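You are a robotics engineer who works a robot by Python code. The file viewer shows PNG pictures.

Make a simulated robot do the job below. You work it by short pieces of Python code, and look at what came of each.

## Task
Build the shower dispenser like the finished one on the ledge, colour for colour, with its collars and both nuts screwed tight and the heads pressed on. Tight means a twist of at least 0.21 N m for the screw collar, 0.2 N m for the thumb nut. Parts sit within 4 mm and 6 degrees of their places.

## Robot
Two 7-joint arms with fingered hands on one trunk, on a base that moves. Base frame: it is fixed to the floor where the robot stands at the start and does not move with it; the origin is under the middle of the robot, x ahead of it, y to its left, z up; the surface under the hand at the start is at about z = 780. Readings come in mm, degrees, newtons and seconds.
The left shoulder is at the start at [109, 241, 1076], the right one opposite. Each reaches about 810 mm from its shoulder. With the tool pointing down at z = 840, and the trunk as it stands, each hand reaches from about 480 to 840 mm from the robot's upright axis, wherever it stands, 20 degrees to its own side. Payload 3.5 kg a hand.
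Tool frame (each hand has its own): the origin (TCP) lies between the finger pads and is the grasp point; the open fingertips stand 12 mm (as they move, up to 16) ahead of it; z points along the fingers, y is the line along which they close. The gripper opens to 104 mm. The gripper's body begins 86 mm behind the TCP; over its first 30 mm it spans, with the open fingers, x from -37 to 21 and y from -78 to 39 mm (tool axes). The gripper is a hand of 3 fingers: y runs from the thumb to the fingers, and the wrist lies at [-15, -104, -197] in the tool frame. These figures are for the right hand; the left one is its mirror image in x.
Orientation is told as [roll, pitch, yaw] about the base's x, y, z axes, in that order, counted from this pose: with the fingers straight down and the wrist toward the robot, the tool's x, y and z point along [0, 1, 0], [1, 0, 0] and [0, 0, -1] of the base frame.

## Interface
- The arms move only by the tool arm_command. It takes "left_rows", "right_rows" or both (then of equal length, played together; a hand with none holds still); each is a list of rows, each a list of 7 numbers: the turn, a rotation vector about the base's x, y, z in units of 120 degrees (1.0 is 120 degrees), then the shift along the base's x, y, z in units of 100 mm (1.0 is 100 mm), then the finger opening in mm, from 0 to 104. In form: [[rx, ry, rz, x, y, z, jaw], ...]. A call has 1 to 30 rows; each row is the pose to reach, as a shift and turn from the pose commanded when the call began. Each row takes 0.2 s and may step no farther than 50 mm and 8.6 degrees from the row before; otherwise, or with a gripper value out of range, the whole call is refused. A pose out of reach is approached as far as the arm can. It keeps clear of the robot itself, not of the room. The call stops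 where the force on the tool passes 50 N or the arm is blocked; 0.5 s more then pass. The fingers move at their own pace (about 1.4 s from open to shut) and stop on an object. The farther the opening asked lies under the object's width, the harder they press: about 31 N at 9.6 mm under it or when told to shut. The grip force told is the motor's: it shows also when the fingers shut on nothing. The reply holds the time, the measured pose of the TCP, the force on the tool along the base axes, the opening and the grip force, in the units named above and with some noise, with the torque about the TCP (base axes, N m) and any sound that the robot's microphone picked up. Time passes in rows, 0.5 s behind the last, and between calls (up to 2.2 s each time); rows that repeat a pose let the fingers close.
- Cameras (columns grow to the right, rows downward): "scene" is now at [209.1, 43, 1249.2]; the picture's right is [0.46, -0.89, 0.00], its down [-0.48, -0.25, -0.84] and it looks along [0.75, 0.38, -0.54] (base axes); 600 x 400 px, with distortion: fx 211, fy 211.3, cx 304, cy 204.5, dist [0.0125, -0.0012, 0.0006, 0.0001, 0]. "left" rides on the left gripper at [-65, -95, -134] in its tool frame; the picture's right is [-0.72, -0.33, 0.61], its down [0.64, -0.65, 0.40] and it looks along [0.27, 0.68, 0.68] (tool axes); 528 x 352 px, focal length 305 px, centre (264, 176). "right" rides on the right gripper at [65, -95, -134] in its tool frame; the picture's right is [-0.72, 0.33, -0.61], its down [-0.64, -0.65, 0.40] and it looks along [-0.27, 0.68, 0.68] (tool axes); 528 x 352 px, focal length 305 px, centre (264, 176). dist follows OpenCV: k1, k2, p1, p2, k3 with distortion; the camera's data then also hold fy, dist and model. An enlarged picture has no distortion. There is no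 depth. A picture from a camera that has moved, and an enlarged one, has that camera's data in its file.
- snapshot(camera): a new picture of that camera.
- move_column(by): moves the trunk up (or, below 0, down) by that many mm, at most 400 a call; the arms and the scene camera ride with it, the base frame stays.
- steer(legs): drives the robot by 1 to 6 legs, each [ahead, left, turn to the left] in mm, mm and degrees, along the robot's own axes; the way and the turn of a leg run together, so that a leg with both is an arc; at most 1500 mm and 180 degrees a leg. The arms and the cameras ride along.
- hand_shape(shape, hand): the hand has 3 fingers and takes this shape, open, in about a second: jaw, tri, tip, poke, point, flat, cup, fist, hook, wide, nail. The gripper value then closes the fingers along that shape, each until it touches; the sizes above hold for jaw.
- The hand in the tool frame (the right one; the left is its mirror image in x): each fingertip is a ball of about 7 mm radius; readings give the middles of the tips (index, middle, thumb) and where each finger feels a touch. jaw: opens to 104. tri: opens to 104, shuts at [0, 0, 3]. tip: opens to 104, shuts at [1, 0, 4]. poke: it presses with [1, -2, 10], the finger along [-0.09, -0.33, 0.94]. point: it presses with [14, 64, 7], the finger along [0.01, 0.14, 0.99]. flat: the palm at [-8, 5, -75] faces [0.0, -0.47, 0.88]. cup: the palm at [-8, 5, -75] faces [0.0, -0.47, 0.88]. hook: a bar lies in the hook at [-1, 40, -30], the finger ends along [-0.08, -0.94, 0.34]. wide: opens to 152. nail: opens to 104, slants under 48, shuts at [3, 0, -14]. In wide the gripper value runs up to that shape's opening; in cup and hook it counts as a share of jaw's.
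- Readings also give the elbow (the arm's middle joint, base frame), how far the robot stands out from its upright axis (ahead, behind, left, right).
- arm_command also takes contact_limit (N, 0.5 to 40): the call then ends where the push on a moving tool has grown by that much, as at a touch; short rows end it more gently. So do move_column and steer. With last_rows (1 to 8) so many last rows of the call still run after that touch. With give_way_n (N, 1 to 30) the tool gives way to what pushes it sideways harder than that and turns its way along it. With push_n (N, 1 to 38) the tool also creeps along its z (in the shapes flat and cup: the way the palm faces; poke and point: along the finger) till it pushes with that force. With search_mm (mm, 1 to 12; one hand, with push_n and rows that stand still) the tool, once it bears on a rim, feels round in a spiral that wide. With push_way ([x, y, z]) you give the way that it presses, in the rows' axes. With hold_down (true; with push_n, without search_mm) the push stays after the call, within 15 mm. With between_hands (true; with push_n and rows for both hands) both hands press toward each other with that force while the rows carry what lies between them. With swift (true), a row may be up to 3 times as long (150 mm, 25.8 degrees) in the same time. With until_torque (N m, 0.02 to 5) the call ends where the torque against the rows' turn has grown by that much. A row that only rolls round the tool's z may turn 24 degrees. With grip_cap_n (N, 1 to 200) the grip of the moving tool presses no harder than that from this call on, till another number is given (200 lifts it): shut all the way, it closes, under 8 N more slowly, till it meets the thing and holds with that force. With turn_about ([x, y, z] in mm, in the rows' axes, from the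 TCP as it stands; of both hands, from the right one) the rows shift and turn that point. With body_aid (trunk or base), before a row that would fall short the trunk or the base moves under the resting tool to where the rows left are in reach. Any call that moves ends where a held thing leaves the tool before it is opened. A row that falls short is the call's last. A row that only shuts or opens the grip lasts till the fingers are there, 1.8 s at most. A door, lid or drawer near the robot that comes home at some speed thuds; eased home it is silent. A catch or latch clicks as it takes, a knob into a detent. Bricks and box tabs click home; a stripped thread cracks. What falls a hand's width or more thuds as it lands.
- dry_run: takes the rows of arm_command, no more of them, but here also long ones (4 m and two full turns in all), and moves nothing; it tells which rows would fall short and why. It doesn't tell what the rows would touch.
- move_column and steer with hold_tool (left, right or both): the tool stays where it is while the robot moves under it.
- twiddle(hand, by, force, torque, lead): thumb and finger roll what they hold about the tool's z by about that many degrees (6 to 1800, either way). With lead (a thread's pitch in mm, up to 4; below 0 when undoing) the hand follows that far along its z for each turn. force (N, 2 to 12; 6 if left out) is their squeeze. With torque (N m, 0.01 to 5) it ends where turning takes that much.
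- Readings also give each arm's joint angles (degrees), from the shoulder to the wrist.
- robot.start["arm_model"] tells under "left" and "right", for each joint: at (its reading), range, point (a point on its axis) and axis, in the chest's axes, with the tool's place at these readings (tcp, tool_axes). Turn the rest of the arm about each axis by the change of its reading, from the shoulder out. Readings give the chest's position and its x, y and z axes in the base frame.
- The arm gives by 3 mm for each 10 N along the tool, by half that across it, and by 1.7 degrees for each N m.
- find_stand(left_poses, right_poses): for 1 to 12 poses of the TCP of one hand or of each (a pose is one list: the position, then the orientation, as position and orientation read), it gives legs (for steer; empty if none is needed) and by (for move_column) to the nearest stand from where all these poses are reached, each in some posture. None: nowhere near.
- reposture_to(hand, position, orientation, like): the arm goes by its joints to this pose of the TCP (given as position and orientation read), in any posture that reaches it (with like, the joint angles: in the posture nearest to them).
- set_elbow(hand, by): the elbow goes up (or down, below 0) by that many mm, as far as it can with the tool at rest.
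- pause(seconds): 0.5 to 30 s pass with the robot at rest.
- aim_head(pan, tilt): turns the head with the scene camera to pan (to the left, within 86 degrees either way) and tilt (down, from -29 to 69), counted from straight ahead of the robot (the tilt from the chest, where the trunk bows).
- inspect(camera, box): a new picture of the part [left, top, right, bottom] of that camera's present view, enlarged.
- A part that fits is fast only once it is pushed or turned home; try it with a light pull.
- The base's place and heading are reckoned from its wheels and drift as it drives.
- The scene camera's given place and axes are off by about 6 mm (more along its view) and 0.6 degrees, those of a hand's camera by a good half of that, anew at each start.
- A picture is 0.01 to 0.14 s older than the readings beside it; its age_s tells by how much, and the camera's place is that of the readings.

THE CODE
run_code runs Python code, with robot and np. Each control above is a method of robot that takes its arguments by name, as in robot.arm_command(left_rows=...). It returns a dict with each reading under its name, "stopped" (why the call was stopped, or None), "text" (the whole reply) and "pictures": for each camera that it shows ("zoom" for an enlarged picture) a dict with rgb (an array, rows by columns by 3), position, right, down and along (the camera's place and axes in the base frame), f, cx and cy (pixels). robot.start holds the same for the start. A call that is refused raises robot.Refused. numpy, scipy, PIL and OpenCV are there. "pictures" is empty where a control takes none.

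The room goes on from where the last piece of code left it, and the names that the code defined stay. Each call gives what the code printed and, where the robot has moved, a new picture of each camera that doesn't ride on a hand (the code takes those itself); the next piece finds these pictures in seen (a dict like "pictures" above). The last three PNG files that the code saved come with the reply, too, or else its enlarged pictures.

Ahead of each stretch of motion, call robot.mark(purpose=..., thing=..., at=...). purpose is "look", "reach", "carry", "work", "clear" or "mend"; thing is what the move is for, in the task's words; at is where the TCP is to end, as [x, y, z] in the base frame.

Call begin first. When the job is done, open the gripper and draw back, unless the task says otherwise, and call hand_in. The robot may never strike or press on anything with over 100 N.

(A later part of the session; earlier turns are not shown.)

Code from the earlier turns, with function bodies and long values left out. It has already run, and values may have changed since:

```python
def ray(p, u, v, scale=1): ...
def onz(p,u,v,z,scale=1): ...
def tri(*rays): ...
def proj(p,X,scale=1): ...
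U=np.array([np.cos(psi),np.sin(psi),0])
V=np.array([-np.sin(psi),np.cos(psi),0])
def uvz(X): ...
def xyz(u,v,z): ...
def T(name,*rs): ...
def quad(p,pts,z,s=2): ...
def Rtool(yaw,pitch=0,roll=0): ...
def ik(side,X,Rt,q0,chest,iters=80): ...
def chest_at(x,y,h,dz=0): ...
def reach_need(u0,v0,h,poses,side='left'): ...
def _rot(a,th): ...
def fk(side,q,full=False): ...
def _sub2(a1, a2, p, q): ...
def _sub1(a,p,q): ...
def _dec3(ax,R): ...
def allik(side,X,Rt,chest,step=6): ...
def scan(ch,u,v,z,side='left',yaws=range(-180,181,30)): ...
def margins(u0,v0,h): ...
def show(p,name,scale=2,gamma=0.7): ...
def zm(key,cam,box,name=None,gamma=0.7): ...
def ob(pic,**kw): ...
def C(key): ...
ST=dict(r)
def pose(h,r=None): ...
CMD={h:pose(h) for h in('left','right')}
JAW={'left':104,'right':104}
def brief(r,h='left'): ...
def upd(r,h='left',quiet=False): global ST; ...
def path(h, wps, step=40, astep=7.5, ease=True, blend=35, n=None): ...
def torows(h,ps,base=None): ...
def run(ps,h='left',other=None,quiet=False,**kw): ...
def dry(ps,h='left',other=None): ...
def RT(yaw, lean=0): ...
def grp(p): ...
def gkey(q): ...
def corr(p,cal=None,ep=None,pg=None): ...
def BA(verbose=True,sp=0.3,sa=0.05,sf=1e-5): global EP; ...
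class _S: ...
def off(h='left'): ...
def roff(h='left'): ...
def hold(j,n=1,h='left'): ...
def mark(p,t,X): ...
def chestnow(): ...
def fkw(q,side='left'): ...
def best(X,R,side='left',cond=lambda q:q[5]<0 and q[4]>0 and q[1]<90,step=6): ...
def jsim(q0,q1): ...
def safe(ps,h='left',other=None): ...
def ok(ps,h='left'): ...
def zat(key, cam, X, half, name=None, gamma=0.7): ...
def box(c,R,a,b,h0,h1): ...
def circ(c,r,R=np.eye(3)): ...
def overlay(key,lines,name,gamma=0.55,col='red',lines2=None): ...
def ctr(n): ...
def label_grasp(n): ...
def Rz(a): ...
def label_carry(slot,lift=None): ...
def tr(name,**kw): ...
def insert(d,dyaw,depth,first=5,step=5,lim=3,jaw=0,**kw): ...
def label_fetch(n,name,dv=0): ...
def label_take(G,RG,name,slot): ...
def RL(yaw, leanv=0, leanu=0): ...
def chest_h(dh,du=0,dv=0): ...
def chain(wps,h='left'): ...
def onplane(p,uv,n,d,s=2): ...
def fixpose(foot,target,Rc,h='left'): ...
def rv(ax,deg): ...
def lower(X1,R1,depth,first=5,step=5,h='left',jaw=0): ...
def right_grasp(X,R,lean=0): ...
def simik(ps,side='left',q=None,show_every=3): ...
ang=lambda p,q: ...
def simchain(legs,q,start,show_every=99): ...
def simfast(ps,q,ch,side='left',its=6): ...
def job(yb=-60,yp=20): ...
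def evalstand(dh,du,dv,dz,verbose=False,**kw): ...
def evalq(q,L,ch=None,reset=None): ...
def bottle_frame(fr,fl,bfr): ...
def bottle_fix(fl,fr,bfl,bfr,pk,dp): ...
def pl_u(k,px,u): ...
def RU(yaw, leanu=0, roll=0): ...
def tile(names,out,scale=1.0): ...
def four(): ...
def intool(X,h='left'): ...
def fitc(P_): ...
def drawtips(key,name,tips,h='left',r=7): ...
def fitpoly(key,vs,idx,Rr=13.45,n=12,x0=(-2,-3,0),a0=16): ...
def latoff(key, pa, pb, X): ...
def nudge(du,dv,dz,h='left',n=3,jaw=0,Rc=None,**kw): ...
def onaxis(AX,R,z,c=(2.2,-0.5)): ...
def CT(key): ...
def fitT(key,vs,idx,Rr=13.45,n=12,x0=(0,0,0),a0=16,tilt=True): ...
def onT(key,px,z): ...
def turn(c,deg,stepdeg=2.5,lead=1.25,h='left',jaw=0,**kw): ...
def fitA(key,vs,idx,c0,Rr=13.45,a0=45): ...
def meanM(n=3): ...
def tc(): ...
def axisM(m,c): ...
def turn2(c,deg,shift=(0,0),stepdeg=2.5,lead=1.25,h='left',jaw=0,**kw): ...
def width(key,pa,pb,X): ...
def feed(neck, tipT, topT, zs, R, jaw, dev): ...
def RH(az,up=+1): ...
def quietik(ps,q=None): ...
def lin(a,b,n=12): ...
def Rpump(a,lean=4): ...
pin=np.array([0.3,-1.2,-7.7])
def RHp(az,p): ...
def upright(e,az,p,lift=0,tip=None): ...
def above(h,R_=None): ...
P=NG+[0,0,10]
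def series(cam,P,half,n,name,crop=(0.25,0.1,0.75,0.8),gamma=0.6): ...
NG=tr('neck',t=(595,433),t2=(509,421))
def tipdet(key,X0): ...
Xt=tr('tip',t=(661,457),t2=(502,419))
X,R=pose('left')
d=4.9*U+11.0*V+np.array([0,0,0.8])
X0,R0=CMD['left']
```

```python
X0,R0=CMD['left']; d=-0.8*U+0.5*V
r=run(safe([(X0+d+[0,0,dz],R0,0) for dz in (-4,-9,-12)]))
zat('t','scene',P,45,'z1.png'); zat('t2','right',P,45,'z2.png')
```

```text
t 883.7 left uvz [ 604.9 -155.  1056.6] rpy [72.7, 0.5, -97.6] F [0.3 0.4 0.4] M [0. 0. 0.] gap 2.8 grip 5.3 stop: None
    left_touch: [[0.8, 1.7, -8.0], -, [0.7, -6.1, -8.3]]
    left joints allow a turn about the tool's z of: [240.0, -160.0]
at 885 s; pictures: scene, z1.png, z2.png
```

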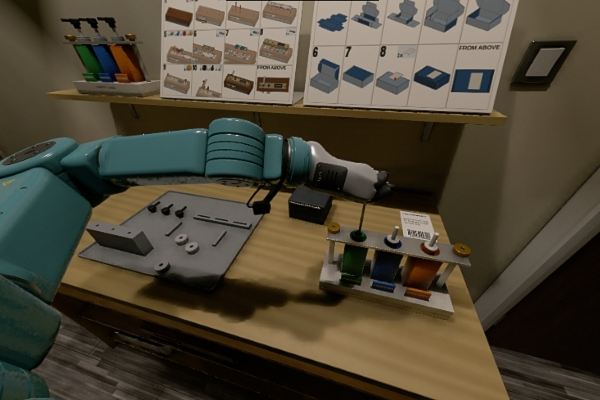

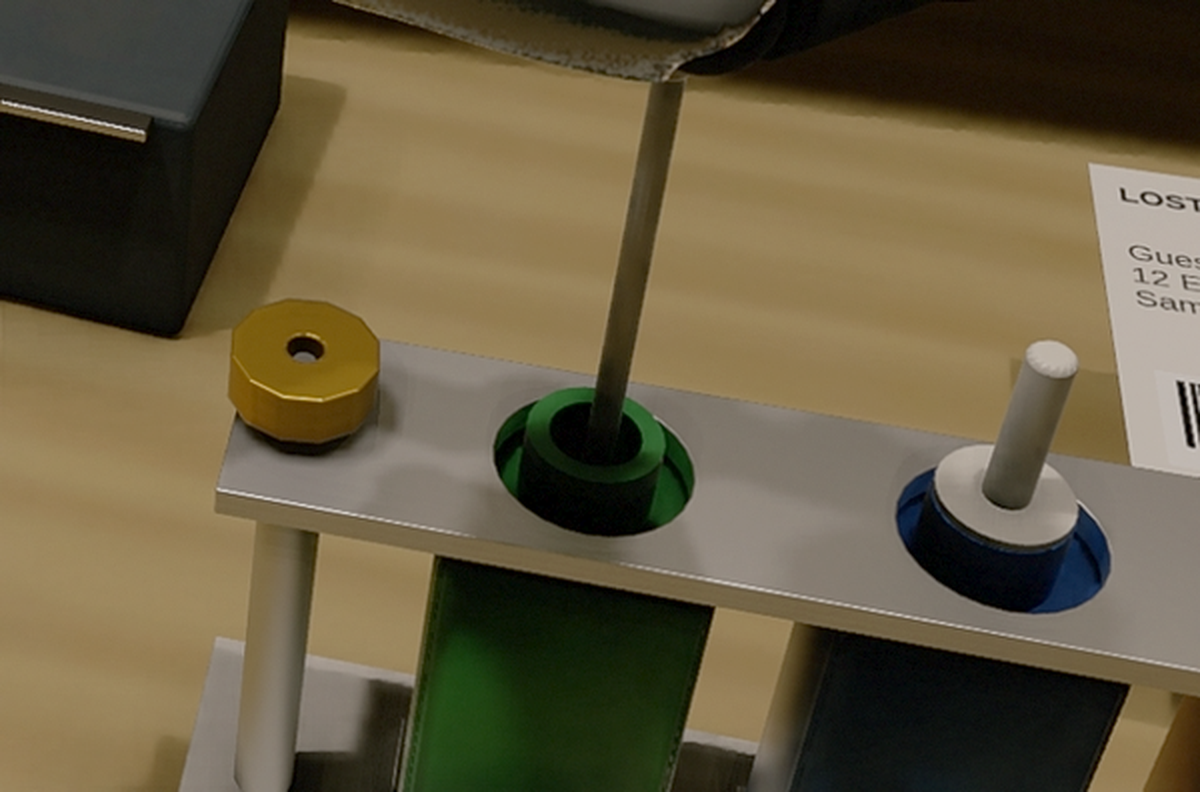

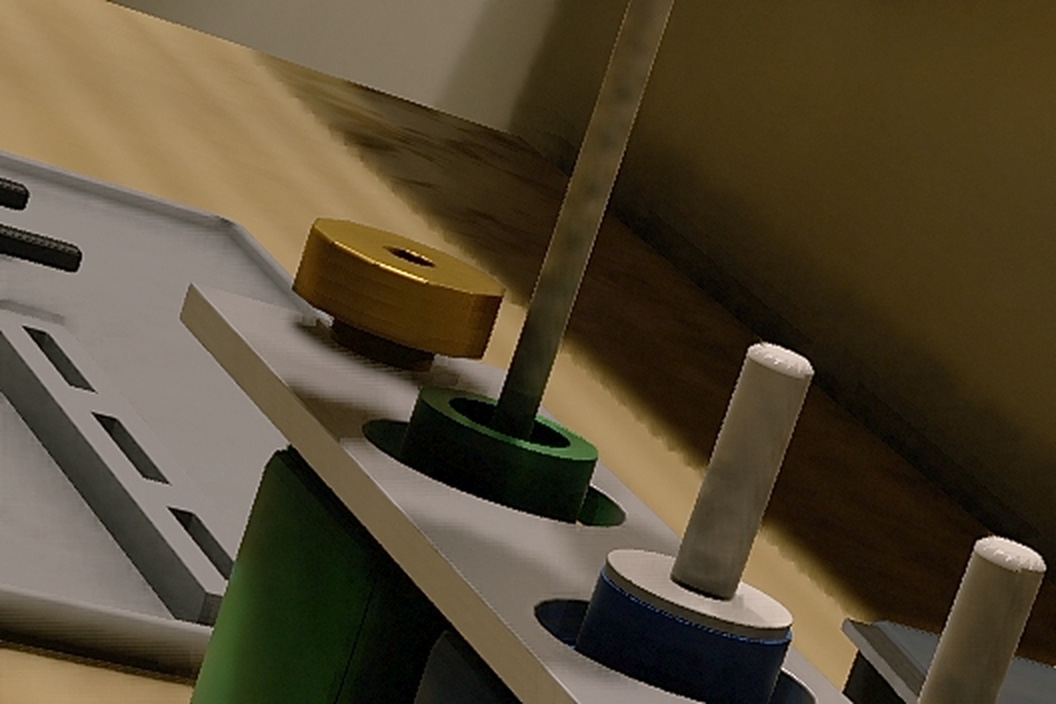

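```python
X0,R0=CMD['left']; d=-0.6*U+0.3*V
zs=[1052,1042,1030,1018,1006,994,984,976,968,961,955,951,948.5]
ps=[(np.r_[(X0+d)[:2],z],R0,0) for z in zs]
r=run(safe(ps),contact_limit=2.5)
zat('t','scene',P,55,'z1.png'); zat('t2','right',P,55,'z2.png',0.55)
```

```text
t 891.6 left uvz [ 603.7 -156.7  949.3] rpy [72.9, 0.4, -97.7] F [ 0.  -0.3  0. ] M [-0.    0.02  0.05] gap 2.4 grip 5.1 stop: None
    left_touch: [[1.3, 1.8, -7.8], -, [1.1, -5.3, -7.4]]
    left joints allow a turn about the tool's z of: [210.0, -100.0]
at 892 s; pictures: scene, z1.png, z2.png
```

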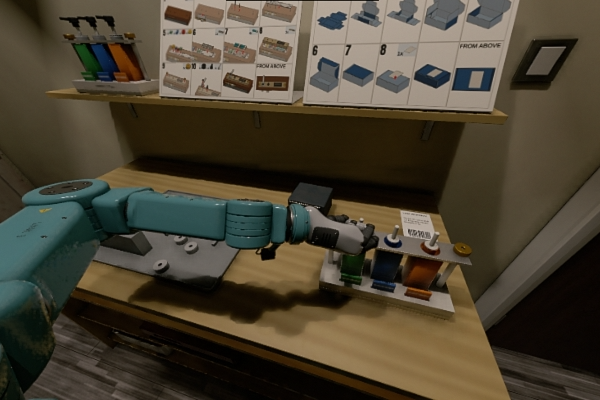

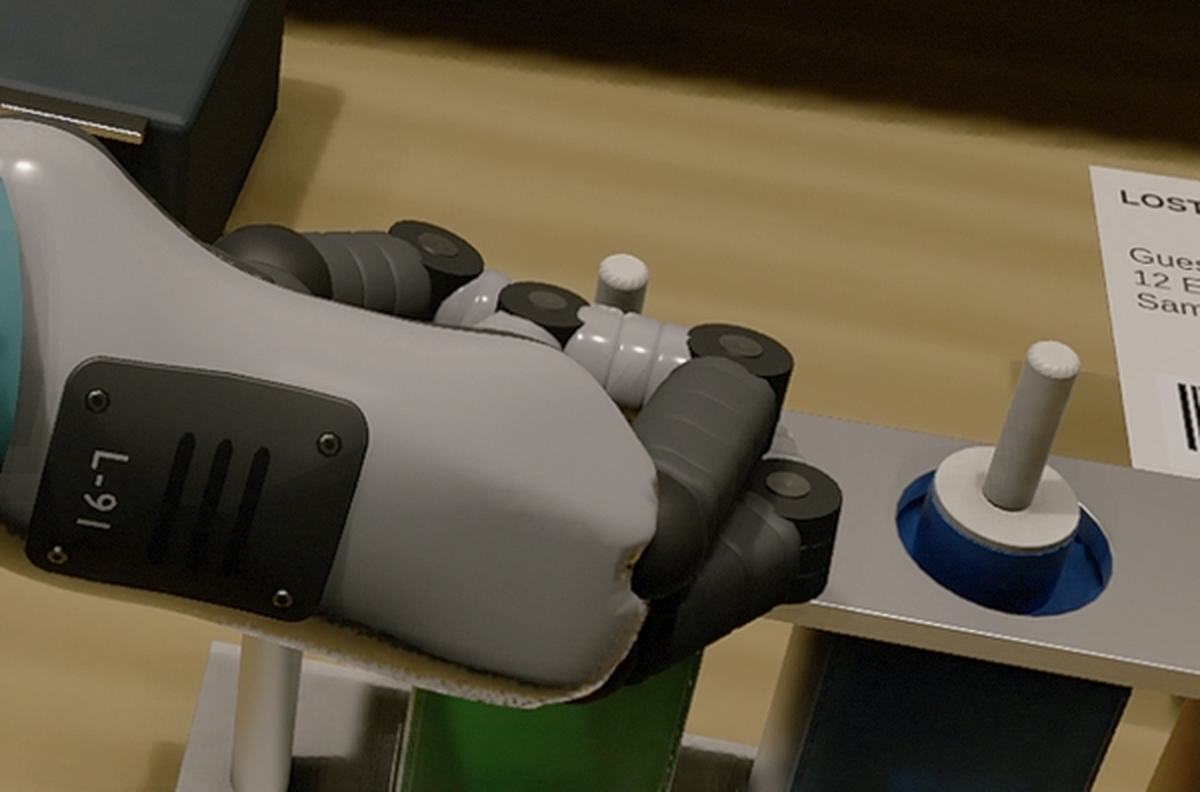

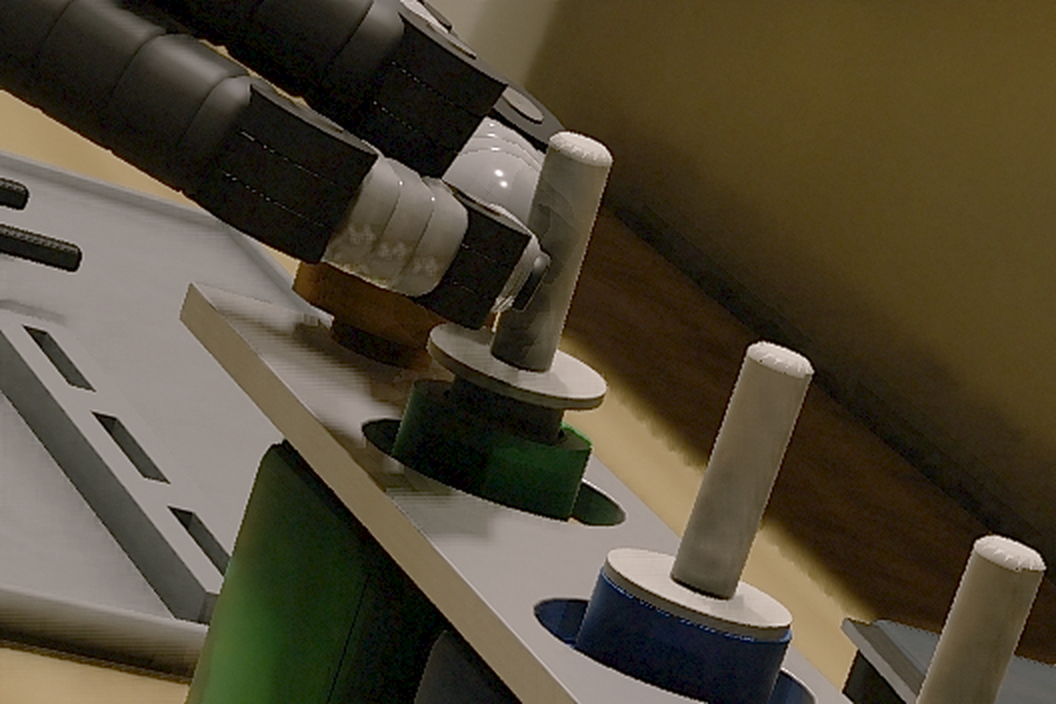

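```python
X0,R0=CMD['left']; dback=-(np.cos(np.radians(-24))*U+np.sin(np.radians(-24))*V)
X1=X0+dback*45+[0,0,55]
mark('clear','pump',X1)
ps=[(X0,R0,10),(X0,R0,20),(X0,R0,22),(X0+dback*4+[0,0,2],R0,22),(X0+dback*15+[0,0,10],R0,24),(X0+dback*28+[0,0,26],R0,30),(X0+dback*39+[0,0,44],R0,40),(X1,R0,50)]
r=run(safe(ps))
zat('t','scene',P-V*60,90,'z1.png'); zat('t2','right',P,55,'z2.png',0.55)
zat('c','scene',xyz(545,305,795),75,'z3.png')
```

```text
left hand would fall short: row 7, 8 (row 7: joint 4 at its end (1 is at the shoulder); short by 6.0 mm and 0.0 degrees; the last pose is in reach with the trunk moved by 50.0 mm; with body_aid the robot looks for a place from which the rows are in reach)
left fingertips at the last pose, as now bent (base frame): [[565.0, 19.0, 1004.0], [529.0, 35.0, 1029.0], [566.0, 37.0, 1007.0]]
Traceback (most recent call last):
  File "code236", line 5, in <module>
    r=run(safe(ps))
          ~~~~^^^^
  File "code30", line 5, in safe
    if not t.startswith('every row'): print(t); raise RuntimeError('not in reach')
                                                ^^^^^^^^^^^^^^^^^^^^^^^^^^^^^^^^^^
RuntimeError: not in reach
at 893 s; pictures: scene
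```

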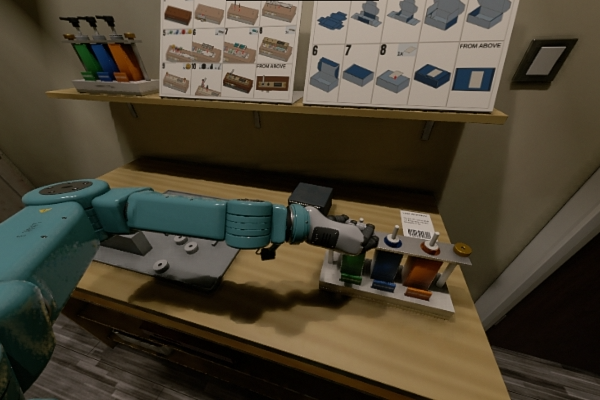

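```python
X1=X0+dback*8+[0,0,62]
mark('clear','pump',X1)
ps=[(X0,R0,10),(X0,R0,20),(X0,R0,22),(X0+dback*2+[0,0,4],R0,22),(X0+dback*5+[0,0,16],RHp(-24,72),24),(X0+dback*7+[0,0,33],RHp(-24,69),30),(X0+dback*8+[0,0,51],RHp(-24,64),40),(X1,RHp(-24,60),50)]
r=run(safe(ps))
zat('t','scene',P-V*60,90,'z1.png'); zat('t2','right',P,55,'z2.png',0.55)
zat('c','scene',xyz(545,305,795),75,'z3.png')
```

```text
t 895.6 left uvz [ 595.7 -152.7 1011.3] rpy [59.8, 0.5, -97.7] F [-0.   0.3 -0.7] M [0.03 0.02 0.  ] gap 51.0 grip 0.1 stop: None
    left joints allow a turn about the tool's z of: [240.0, -50.0]
at 897 s; pictures: scene, z1.png, z2.png, z3.png
```

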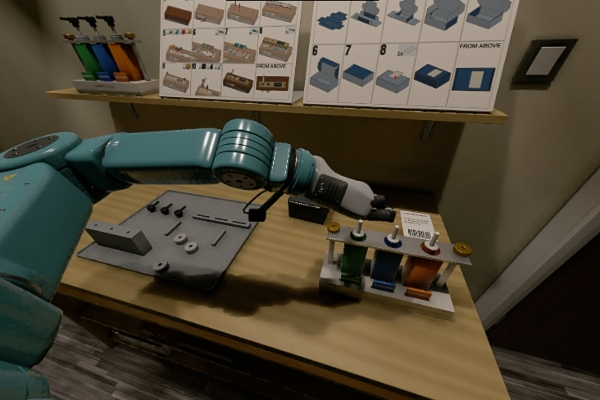

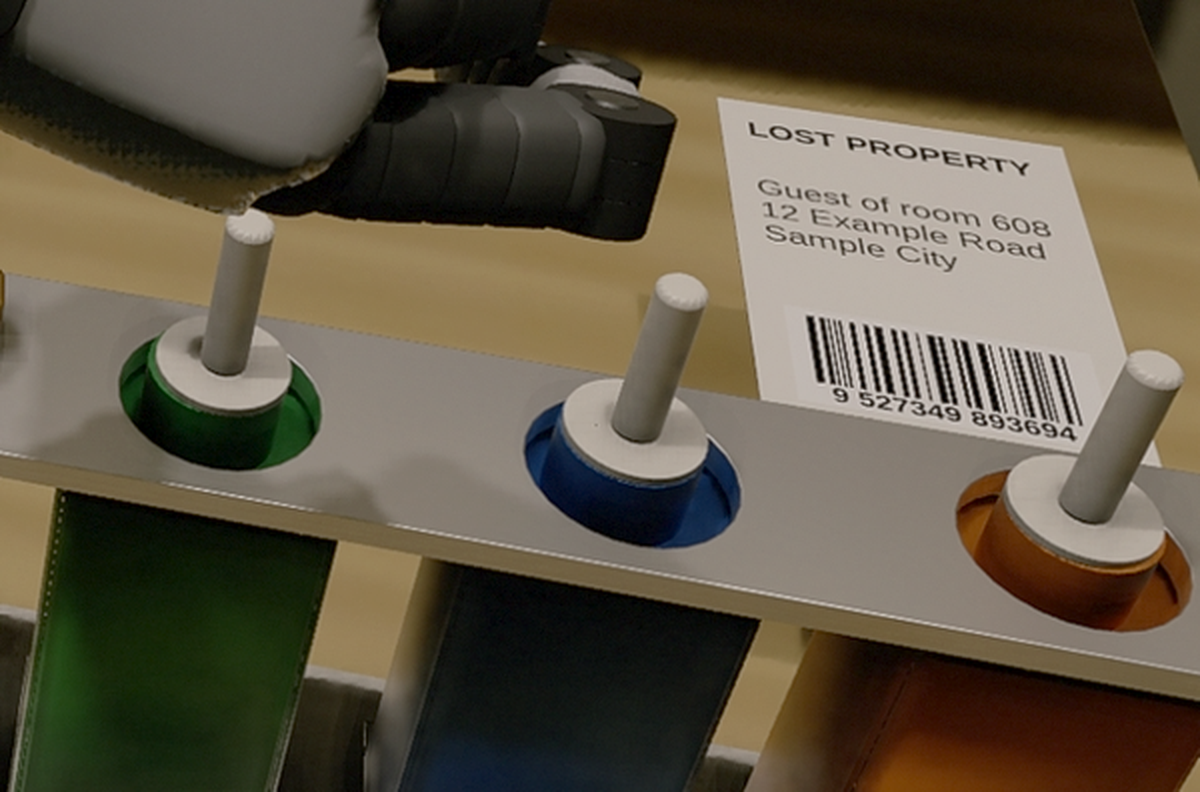

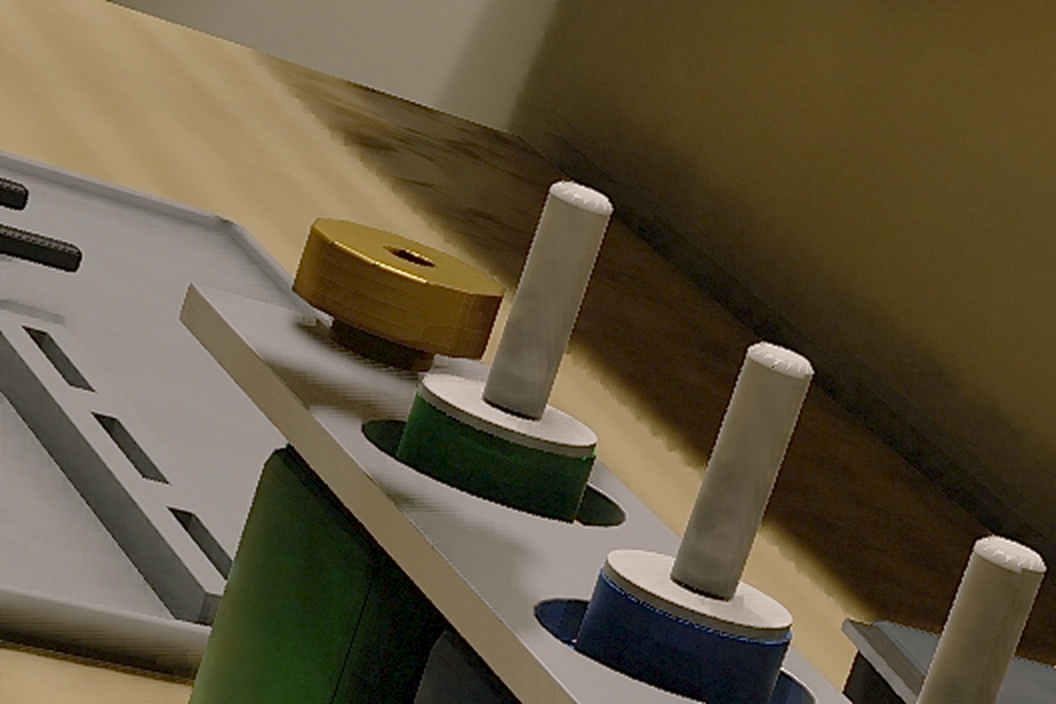

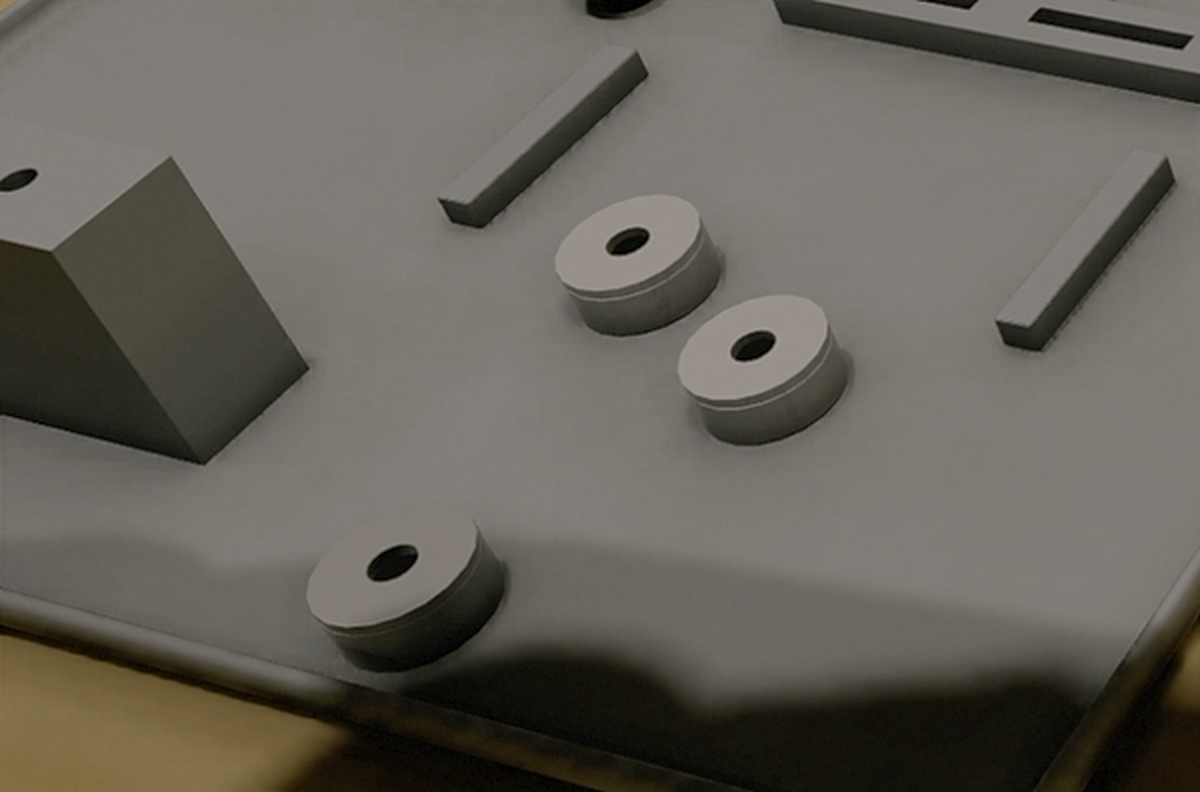

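```python
SG=tr('green top',t=(249,226),t2=(582,198)); SB=tr('blue top',t=(681,291),t2=(780,358)); SO=tr('orange top',t=(1154,368),t2=(1009,552))
FG=tr('green base',t=(225,361),t2=(514,403)); FB=tr('blue base',t=(636,424),t2=(705,582))
CO=[onz(C('c'),*p,800.2,2) for p in((627,241),(753,346),(392,563))]; print([uvz(c).round(1) for c in CO])
print(width('c',(679,372),(831,320),CO[1]),width('c',(307,600),(478,525),CO[2]))
zm('sm','scene',[50,5,150,72],'z1.png',0.6)
r_=zm('_','right',None); print(proj(corr(r_),xyz(950,520,1230)))
zm('sm2','right',[90,0,178,58],'z2.png',0.6)
```

```text
green top [ 598.93 -152.37  958.75] [0.1, 0.1]
blue top [ 600.79 -219.36  958.97] [0.0, 0.0]
orange top [ 601.31 -287.5   959.04] [0.1, 0.1]
green base [ 598.6  -152.82  928.63] [0.1, 0.1]
blue base [ 601.12 -219.55  928.63] [0.1, 0.1]
[array([583.7, 328.2, 800.2]), array([563.5, 275.8, 800.2]), array([492.2, 308.3, 800.2])]
32.05618580647742 31.72163632505175
[[184.39  -0.23]]
at 900 s; pictures: z1.png, z2.png
```

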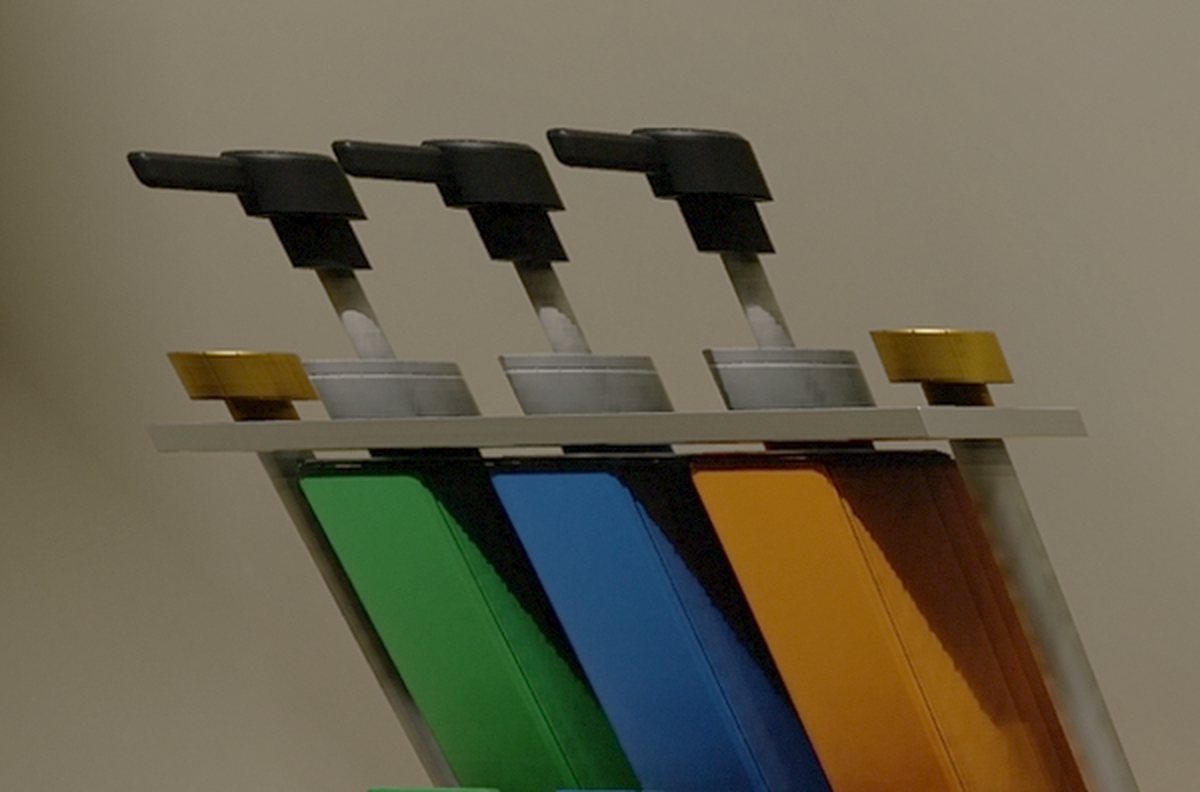

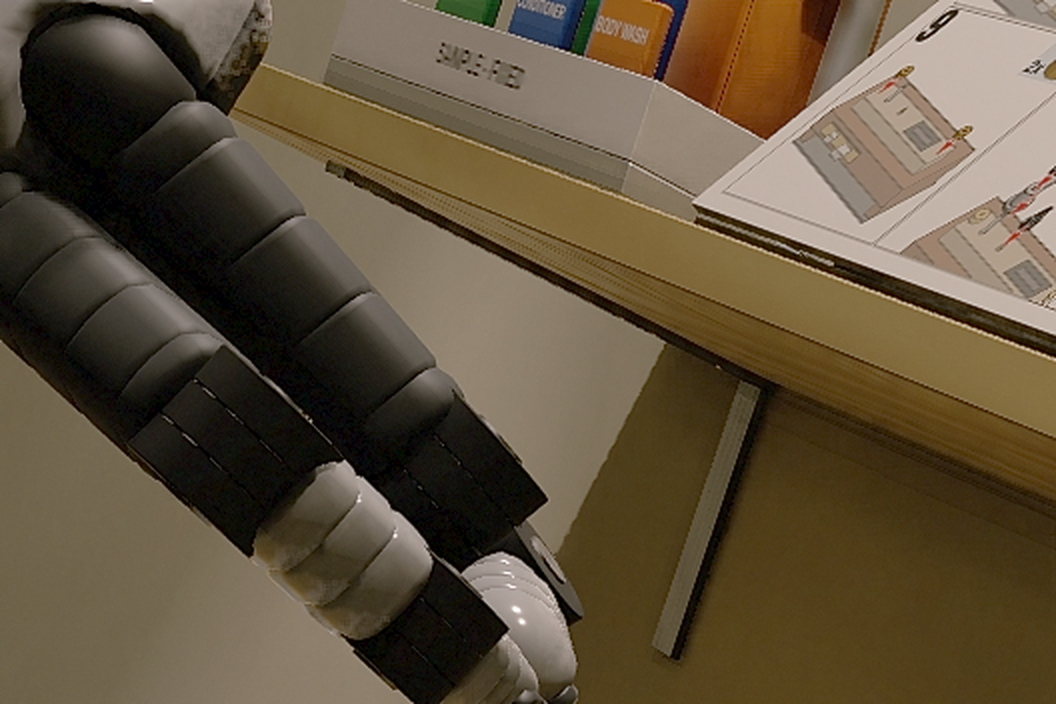

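```python
RC=RT(-21)
Xa=onaxis(CO[1],RC,826,(0.4,0.3))
wps=[(xyz(585,0,1000),RHp(5,42),70),(xyz(567,230,900),RHp(58,6),46),(Xa+[0,0,22],RC,44),(Xa,RC,44)]
ps=path('left',wps,step=42,astep=8,blend=35); print(len(ps)); simik(ps,show_every=5); safe(ps)
mark('reach','screw collar',onaxis(CO[1],RC,798.5,(0.4,0.3)))
upd(robot.hand_shape(shape='tri',hand='left'),quiet=True); JAW['left']=104
ps=path('left',wps,step=42,astep=8,blend=35)
r=run(safe(ps)); print(ST['left_fingertips'])
zat('t','scene',CO[1]+[0,0,25],50,'z1.png'); zat('t2','right',CO[1]+[0,0,35],50,'z2.png',0.6); zat('t3','left',CO[1]+[0,0,8],45,'z3.png')
```

```text
17
0 [110.  64. -83. 134.  65. -38. -32.] elbow [ 435.  290. 1089.] wrist [ 486.   18. 1125.] err 0
5 [115.  85. -80. 140.  78. -57. -17.] elbow [ 342.  355. 1086.] wrist [ 455.  107. 1152.] err 0
10 [111. 105. -85. 133.  85. -57.  -9.] elbow [ 243.  381. 1069.] wrist [ 462.  214. 1118.] err 0
15 [106. 113. -98. 116.  90. -47.  -5.] elbow [ 198.  382. 1065.] wrist [ 471.  327. 1035.] err 0
16 [ 106.  113. -100.  116.   89.  -45.   -5.] elbow [ 200.  382. 1065.] wrist [ 471.  327. 1023.] err 0
t 906.7 left uvz [562.  275.3 825.3] rpy [-0.3, 0.0, -4.9] F [ 0.2  0.4 -0.1] M [-0.04 -0.01 -0.04] gap 44.6 grip 0.0 stop: None
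    left joints allow a turn about the tool's z of: [170.0, -160.0]
[[-7.9, 28.8, 3.9], [9.1, 28.4, 3.4], [-0.3, -30.1, 3.1]]
at 908 s; pictures: scene, z1.png, z2.png, z3.png
```

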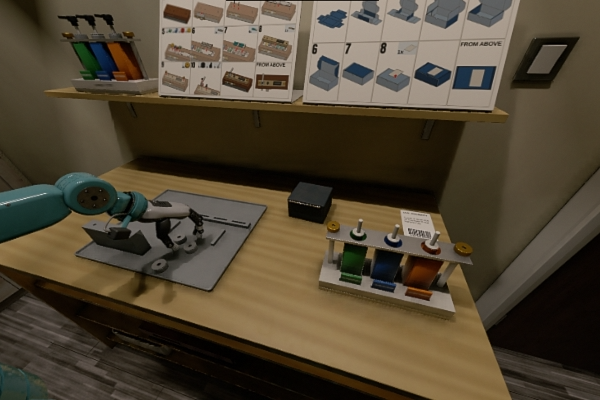

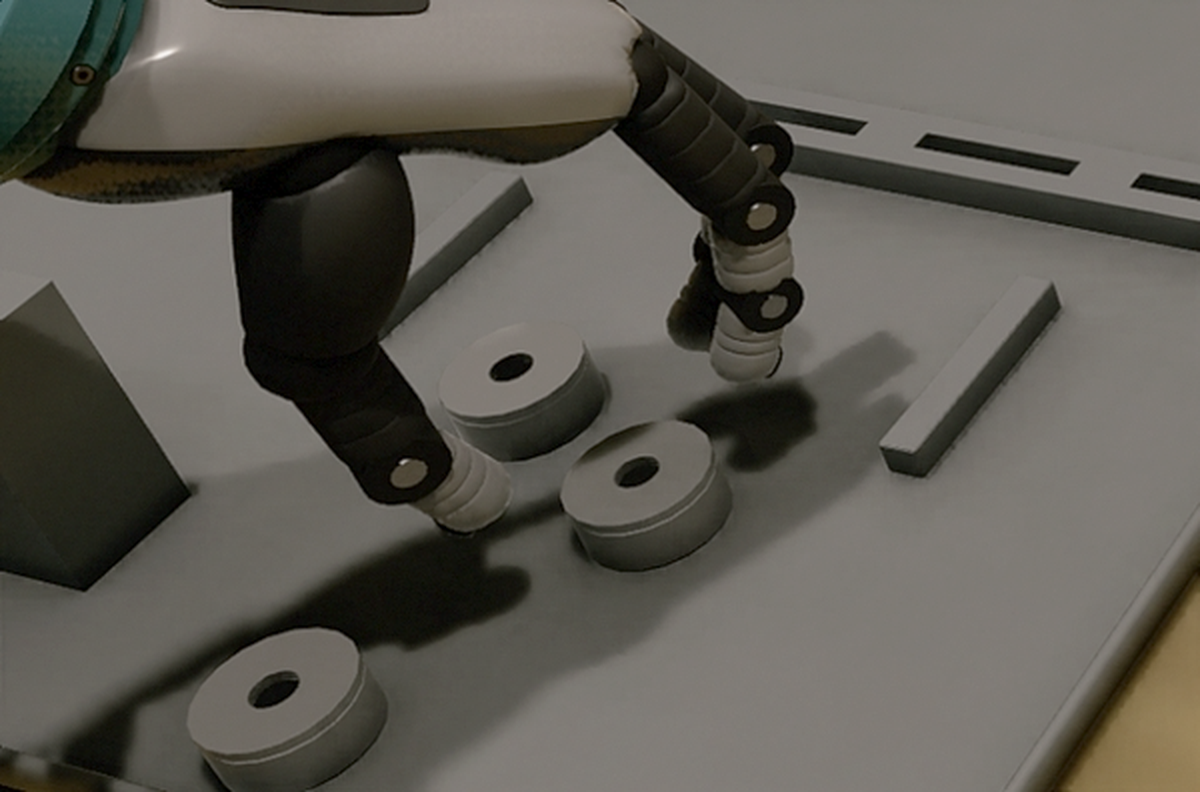

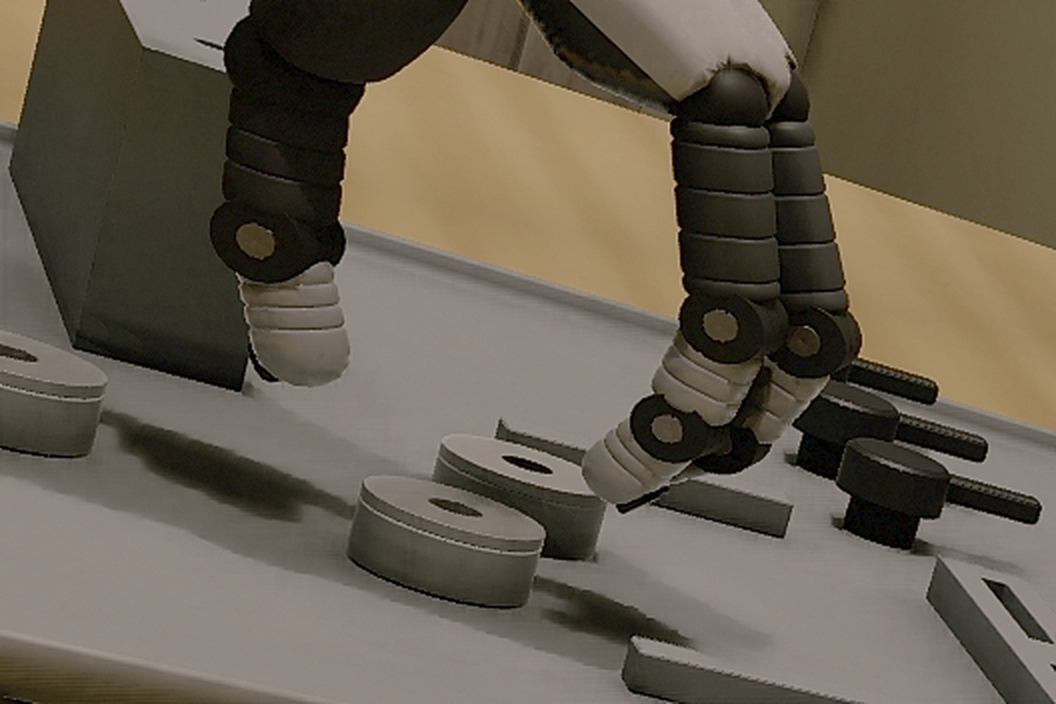

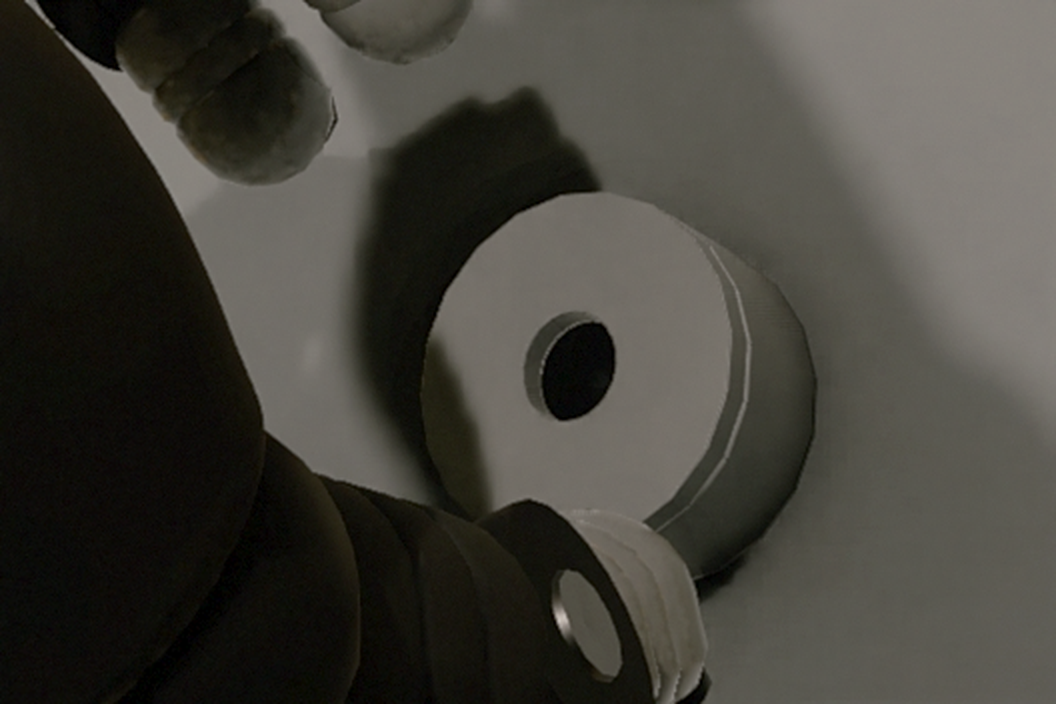

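```python
X,R=pose('left')
for nm,a,b in (('iDIP',(773,307),(666,428)),('iPIP',(761,215),(720,324)),('mPIP',(762,153),(804,340)),('thIP',(408,472),(255,240)),('iball',(745,350),(615,472)),('thball',(474,495),(308,347))):
    q=tri(ray(C('t'),*a,2),ray(C('t2'),*b,2)); print(nm,(R.T@(q[0]-X)).round(1),q[1])
Xh=tr('hole',t=(637,471),t2=(455,507),t3=(570,365)); print((R.T@(Xh-X)).round(1), onT('t3',(570,365),X[2]-Xh[2]).round(1), uvz(CMD['left'][0]))
```

```text
iDIP [-19.   35.4 -11.1] [0.5, 0.5]
iPIP [-20.7  39.9 -36.4] [0.5, 0.5]
mPIP [ -0.8  52.  -35.5] [0.8, 0.8]
thIP [-10.3 -39.7 -17.8] [0.6, 0.6]
iball [-10.9  28.3   2.8] [1.4, 1.4]
thball [ -3.5 -29.6   1.7] [0.1, 0.1]
hole [563.13 275.2  800.88] [0.3, 1.2, 1.1]
[ 0.4  1.1 24.4] [-0.1 -2.  24.4] [563.08 275.52 826.  ]
at 908 s; pictures: none, as the robot has not moved
```

```python
X0=CMD['left'][0].copy(); X1=X0+RC@np.array([0,-0.6,0]); X1[2]=799.0
ps=[(X0+(X1-X0)*s,RC,j) for s,j in((0.25,44),(0.6,44),(0.87,44),(1,44))]+[(X1,RC,j) for j in(38,38,33.5,33.5,30,30,26.8,26.8)]
r=run(safe(ps),grip_cap_n=12); print(ST['left_fingertips']); tc()
zat('t','scene',CO[1]+[0,0,5],50,'z1.png'); zat('t2','right',CO[1]+[0,0,5],50,'z2.png',0.6); zat('t3','left',CO[1],35,'z3.png')
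```

```text
t 913.8 left uvz [561.9 274.6 799.9] rpy [-0.2, 0.0, -4.9] F [-0.4  0.3 -0.3] M [0.   0.01 0.01] gap 27.5 grip 3.1 stop: None
    left_mean force: [-0.07, 0.28, 0.13]
    left_touch: [[-4.3, 14.5, 3.8], [7.1, 16.0, 4.3], [-1.0, -14.7, 3.4]]
    right_mean force: [-0.07, 0.01, 0.02]
    left joints allow a turn about the tool's z of: [170.0, -160.0]
[[-7.3, 19.6, 4.0], [9.0, 20.7, 3.2], [-0.8, -20.9, 3.3]]
touch centre [ 3.3  0.6 15.9]
at 915 s; pictures: scene, z1.png, z2.png, z3.png
```

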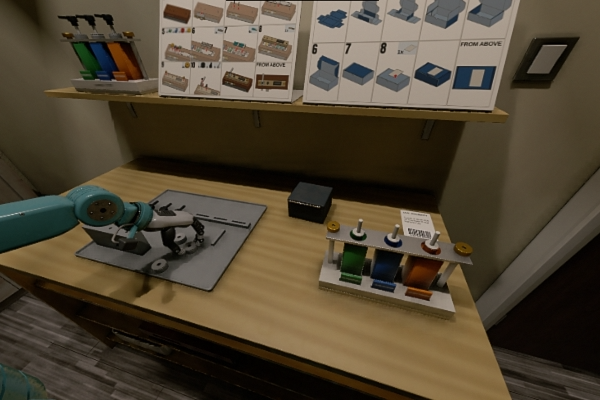

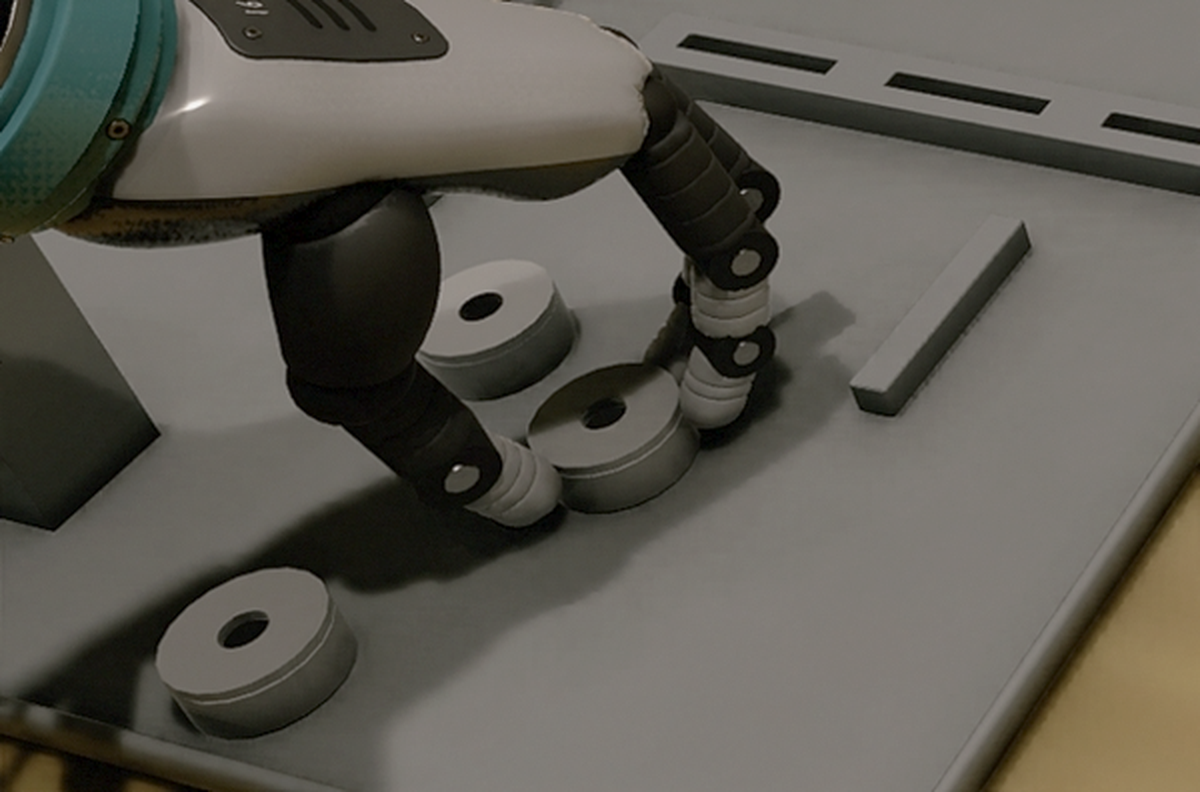

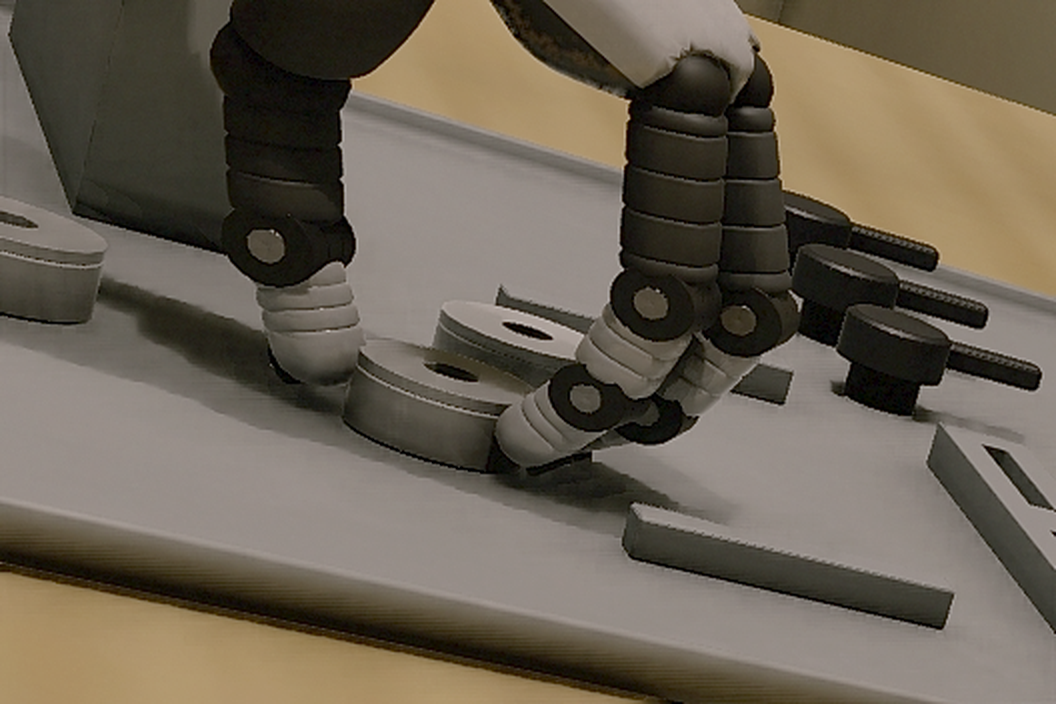

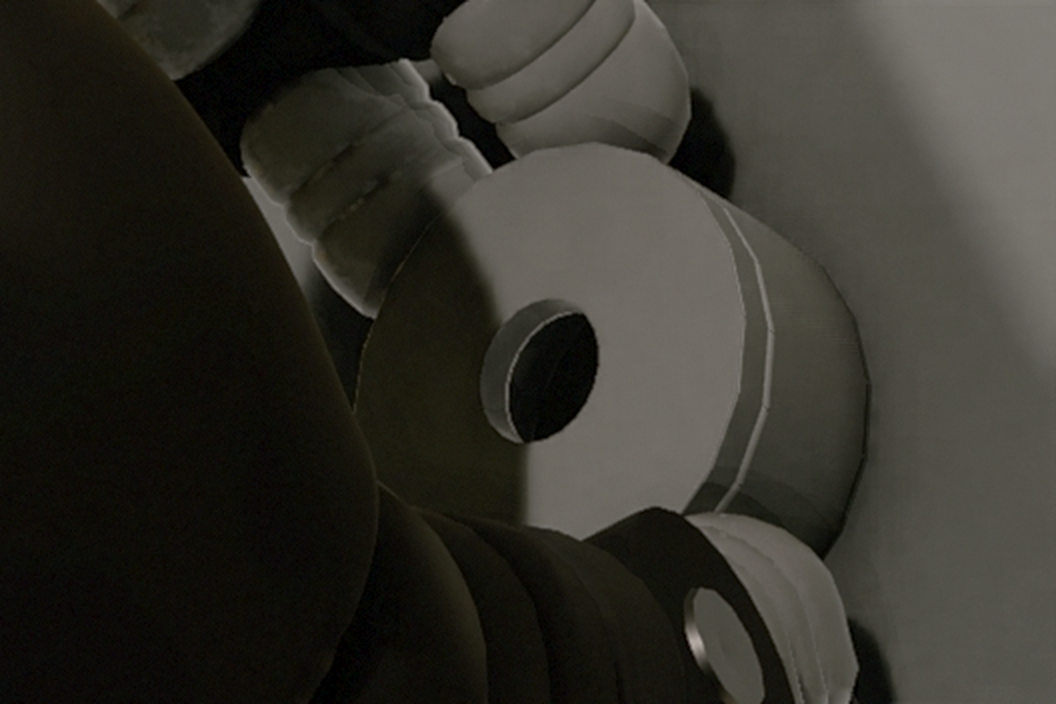

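```python
Xe=SB.copy(); Xe[2]=980
for yw in (20,35,50,65):
    ps=path('left',[(CMD['left'][0]+[0,0,70],RC,23.7),(xyz(585,60,1005),RT(yw*0.6-8),23.7),(Xe+[0,0,20],RT(yw),23.7),(Xe,RT(yw),23.7)],step=40)
    Xl=Xe.copy(); Xl[2]=933
    q,L,e=quietik(ps+lin((Xe,RT(yw)),(Xl,RT(yw)),2)); print(yw,len(ps),e,L[-1])
    chain([(p[0],p[1]) for p in ps[::3]]+[(Xe,RT(yw)),(Xl,RT(yw))]+[(Xl,RT(y)) for y in range(yw-30,-151,-30)])
    if yw==20:
        q,L,e=quietik([(Xl,RT(y),0) for y in range(20,-161,-5)],q)
        for l in L[::4]: print('   ',l)
```

```text
20 18 0.0 19 [ 112.   12.  -87.   97.   64. -110.  112.] elbow [ 516.   38. 1108.] wrist [ 497. -241. 1130.] err 0
every row is in reach
    0 [ 112.   12.  -87.   97.   64. -110.  112.] elbow [ 516.   38. 1108.] wrist [ 497. -241. 1130.] err 0
    4 [112.  19. -87. 105.  61. -99.  96.] elbow [ 518.   74. 1108.] wrist [ 496. -204. 1130.] err 0
    8 [111.  26. -85. 109.  62. -87.  77.] elbow [ 517.  109. 1102.] wrist [ 508. -169. 1130.] err 0
    12 [109.  31. -84. 109.  67. -75.  55.] elbow [ 514.  136. 1093.] wrist [ 530. -141. 1130.] err 0
    16 [107.  34. -81. 104.  78. -66.  28.] elbow [ 512.  150. 1083.] wrist [ 562. -121. 1130.] err 0
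    20 [104.  33. -78.  97.  92. -65.  -2.] elbow [ 513.  147. 1072.] wrist [ 598. -114. 1130.] err 0
    24 [102.  29. -74.  86. 105. -72. -30.] elbow [ 517.  126. 1063.] wrist [ 634. -119. 1130.] err 0
    28 [102.  22. -72.  73. 112. -84. -54.] elbow [ 521.   92. 1061.] wrist [ 666. -136. 1130.] err 0
    32 [103.  14. -72.  59. 116. -97. -76.] elbow [ 520.   49. 1067.] wrist [ 691. -164. 1130.] err 0
    36 [ 106.    4.  -73.   42.  115. -111.  -98.] elbow [ 510.   -2. 1080.] wrist [ 704. -198. 1130.] err 0
35 18 0.0 19 [ 118.    7.  -94.   89.   74. -111.  126.] elbow [ 507.   13. 1135.] wrist [ 506. -267. 1130.] err 0
every row is in reach
50 18 0.0 19 [ 123.    2. -101.   80.   85. -111.  137.] elbow [ 494.  -12. 1155.] wrist [ 522. -290. 1130.] err 0
every row is in reach
65 18 0.0 19 [ 126.   -4. -109.   70.   97. -110.  145.] elbow [ 480.  -38. 1170.] wrist [ 543. -308. 1130.] err 0
every row is in reach
at 918 s; pictures: scene
```

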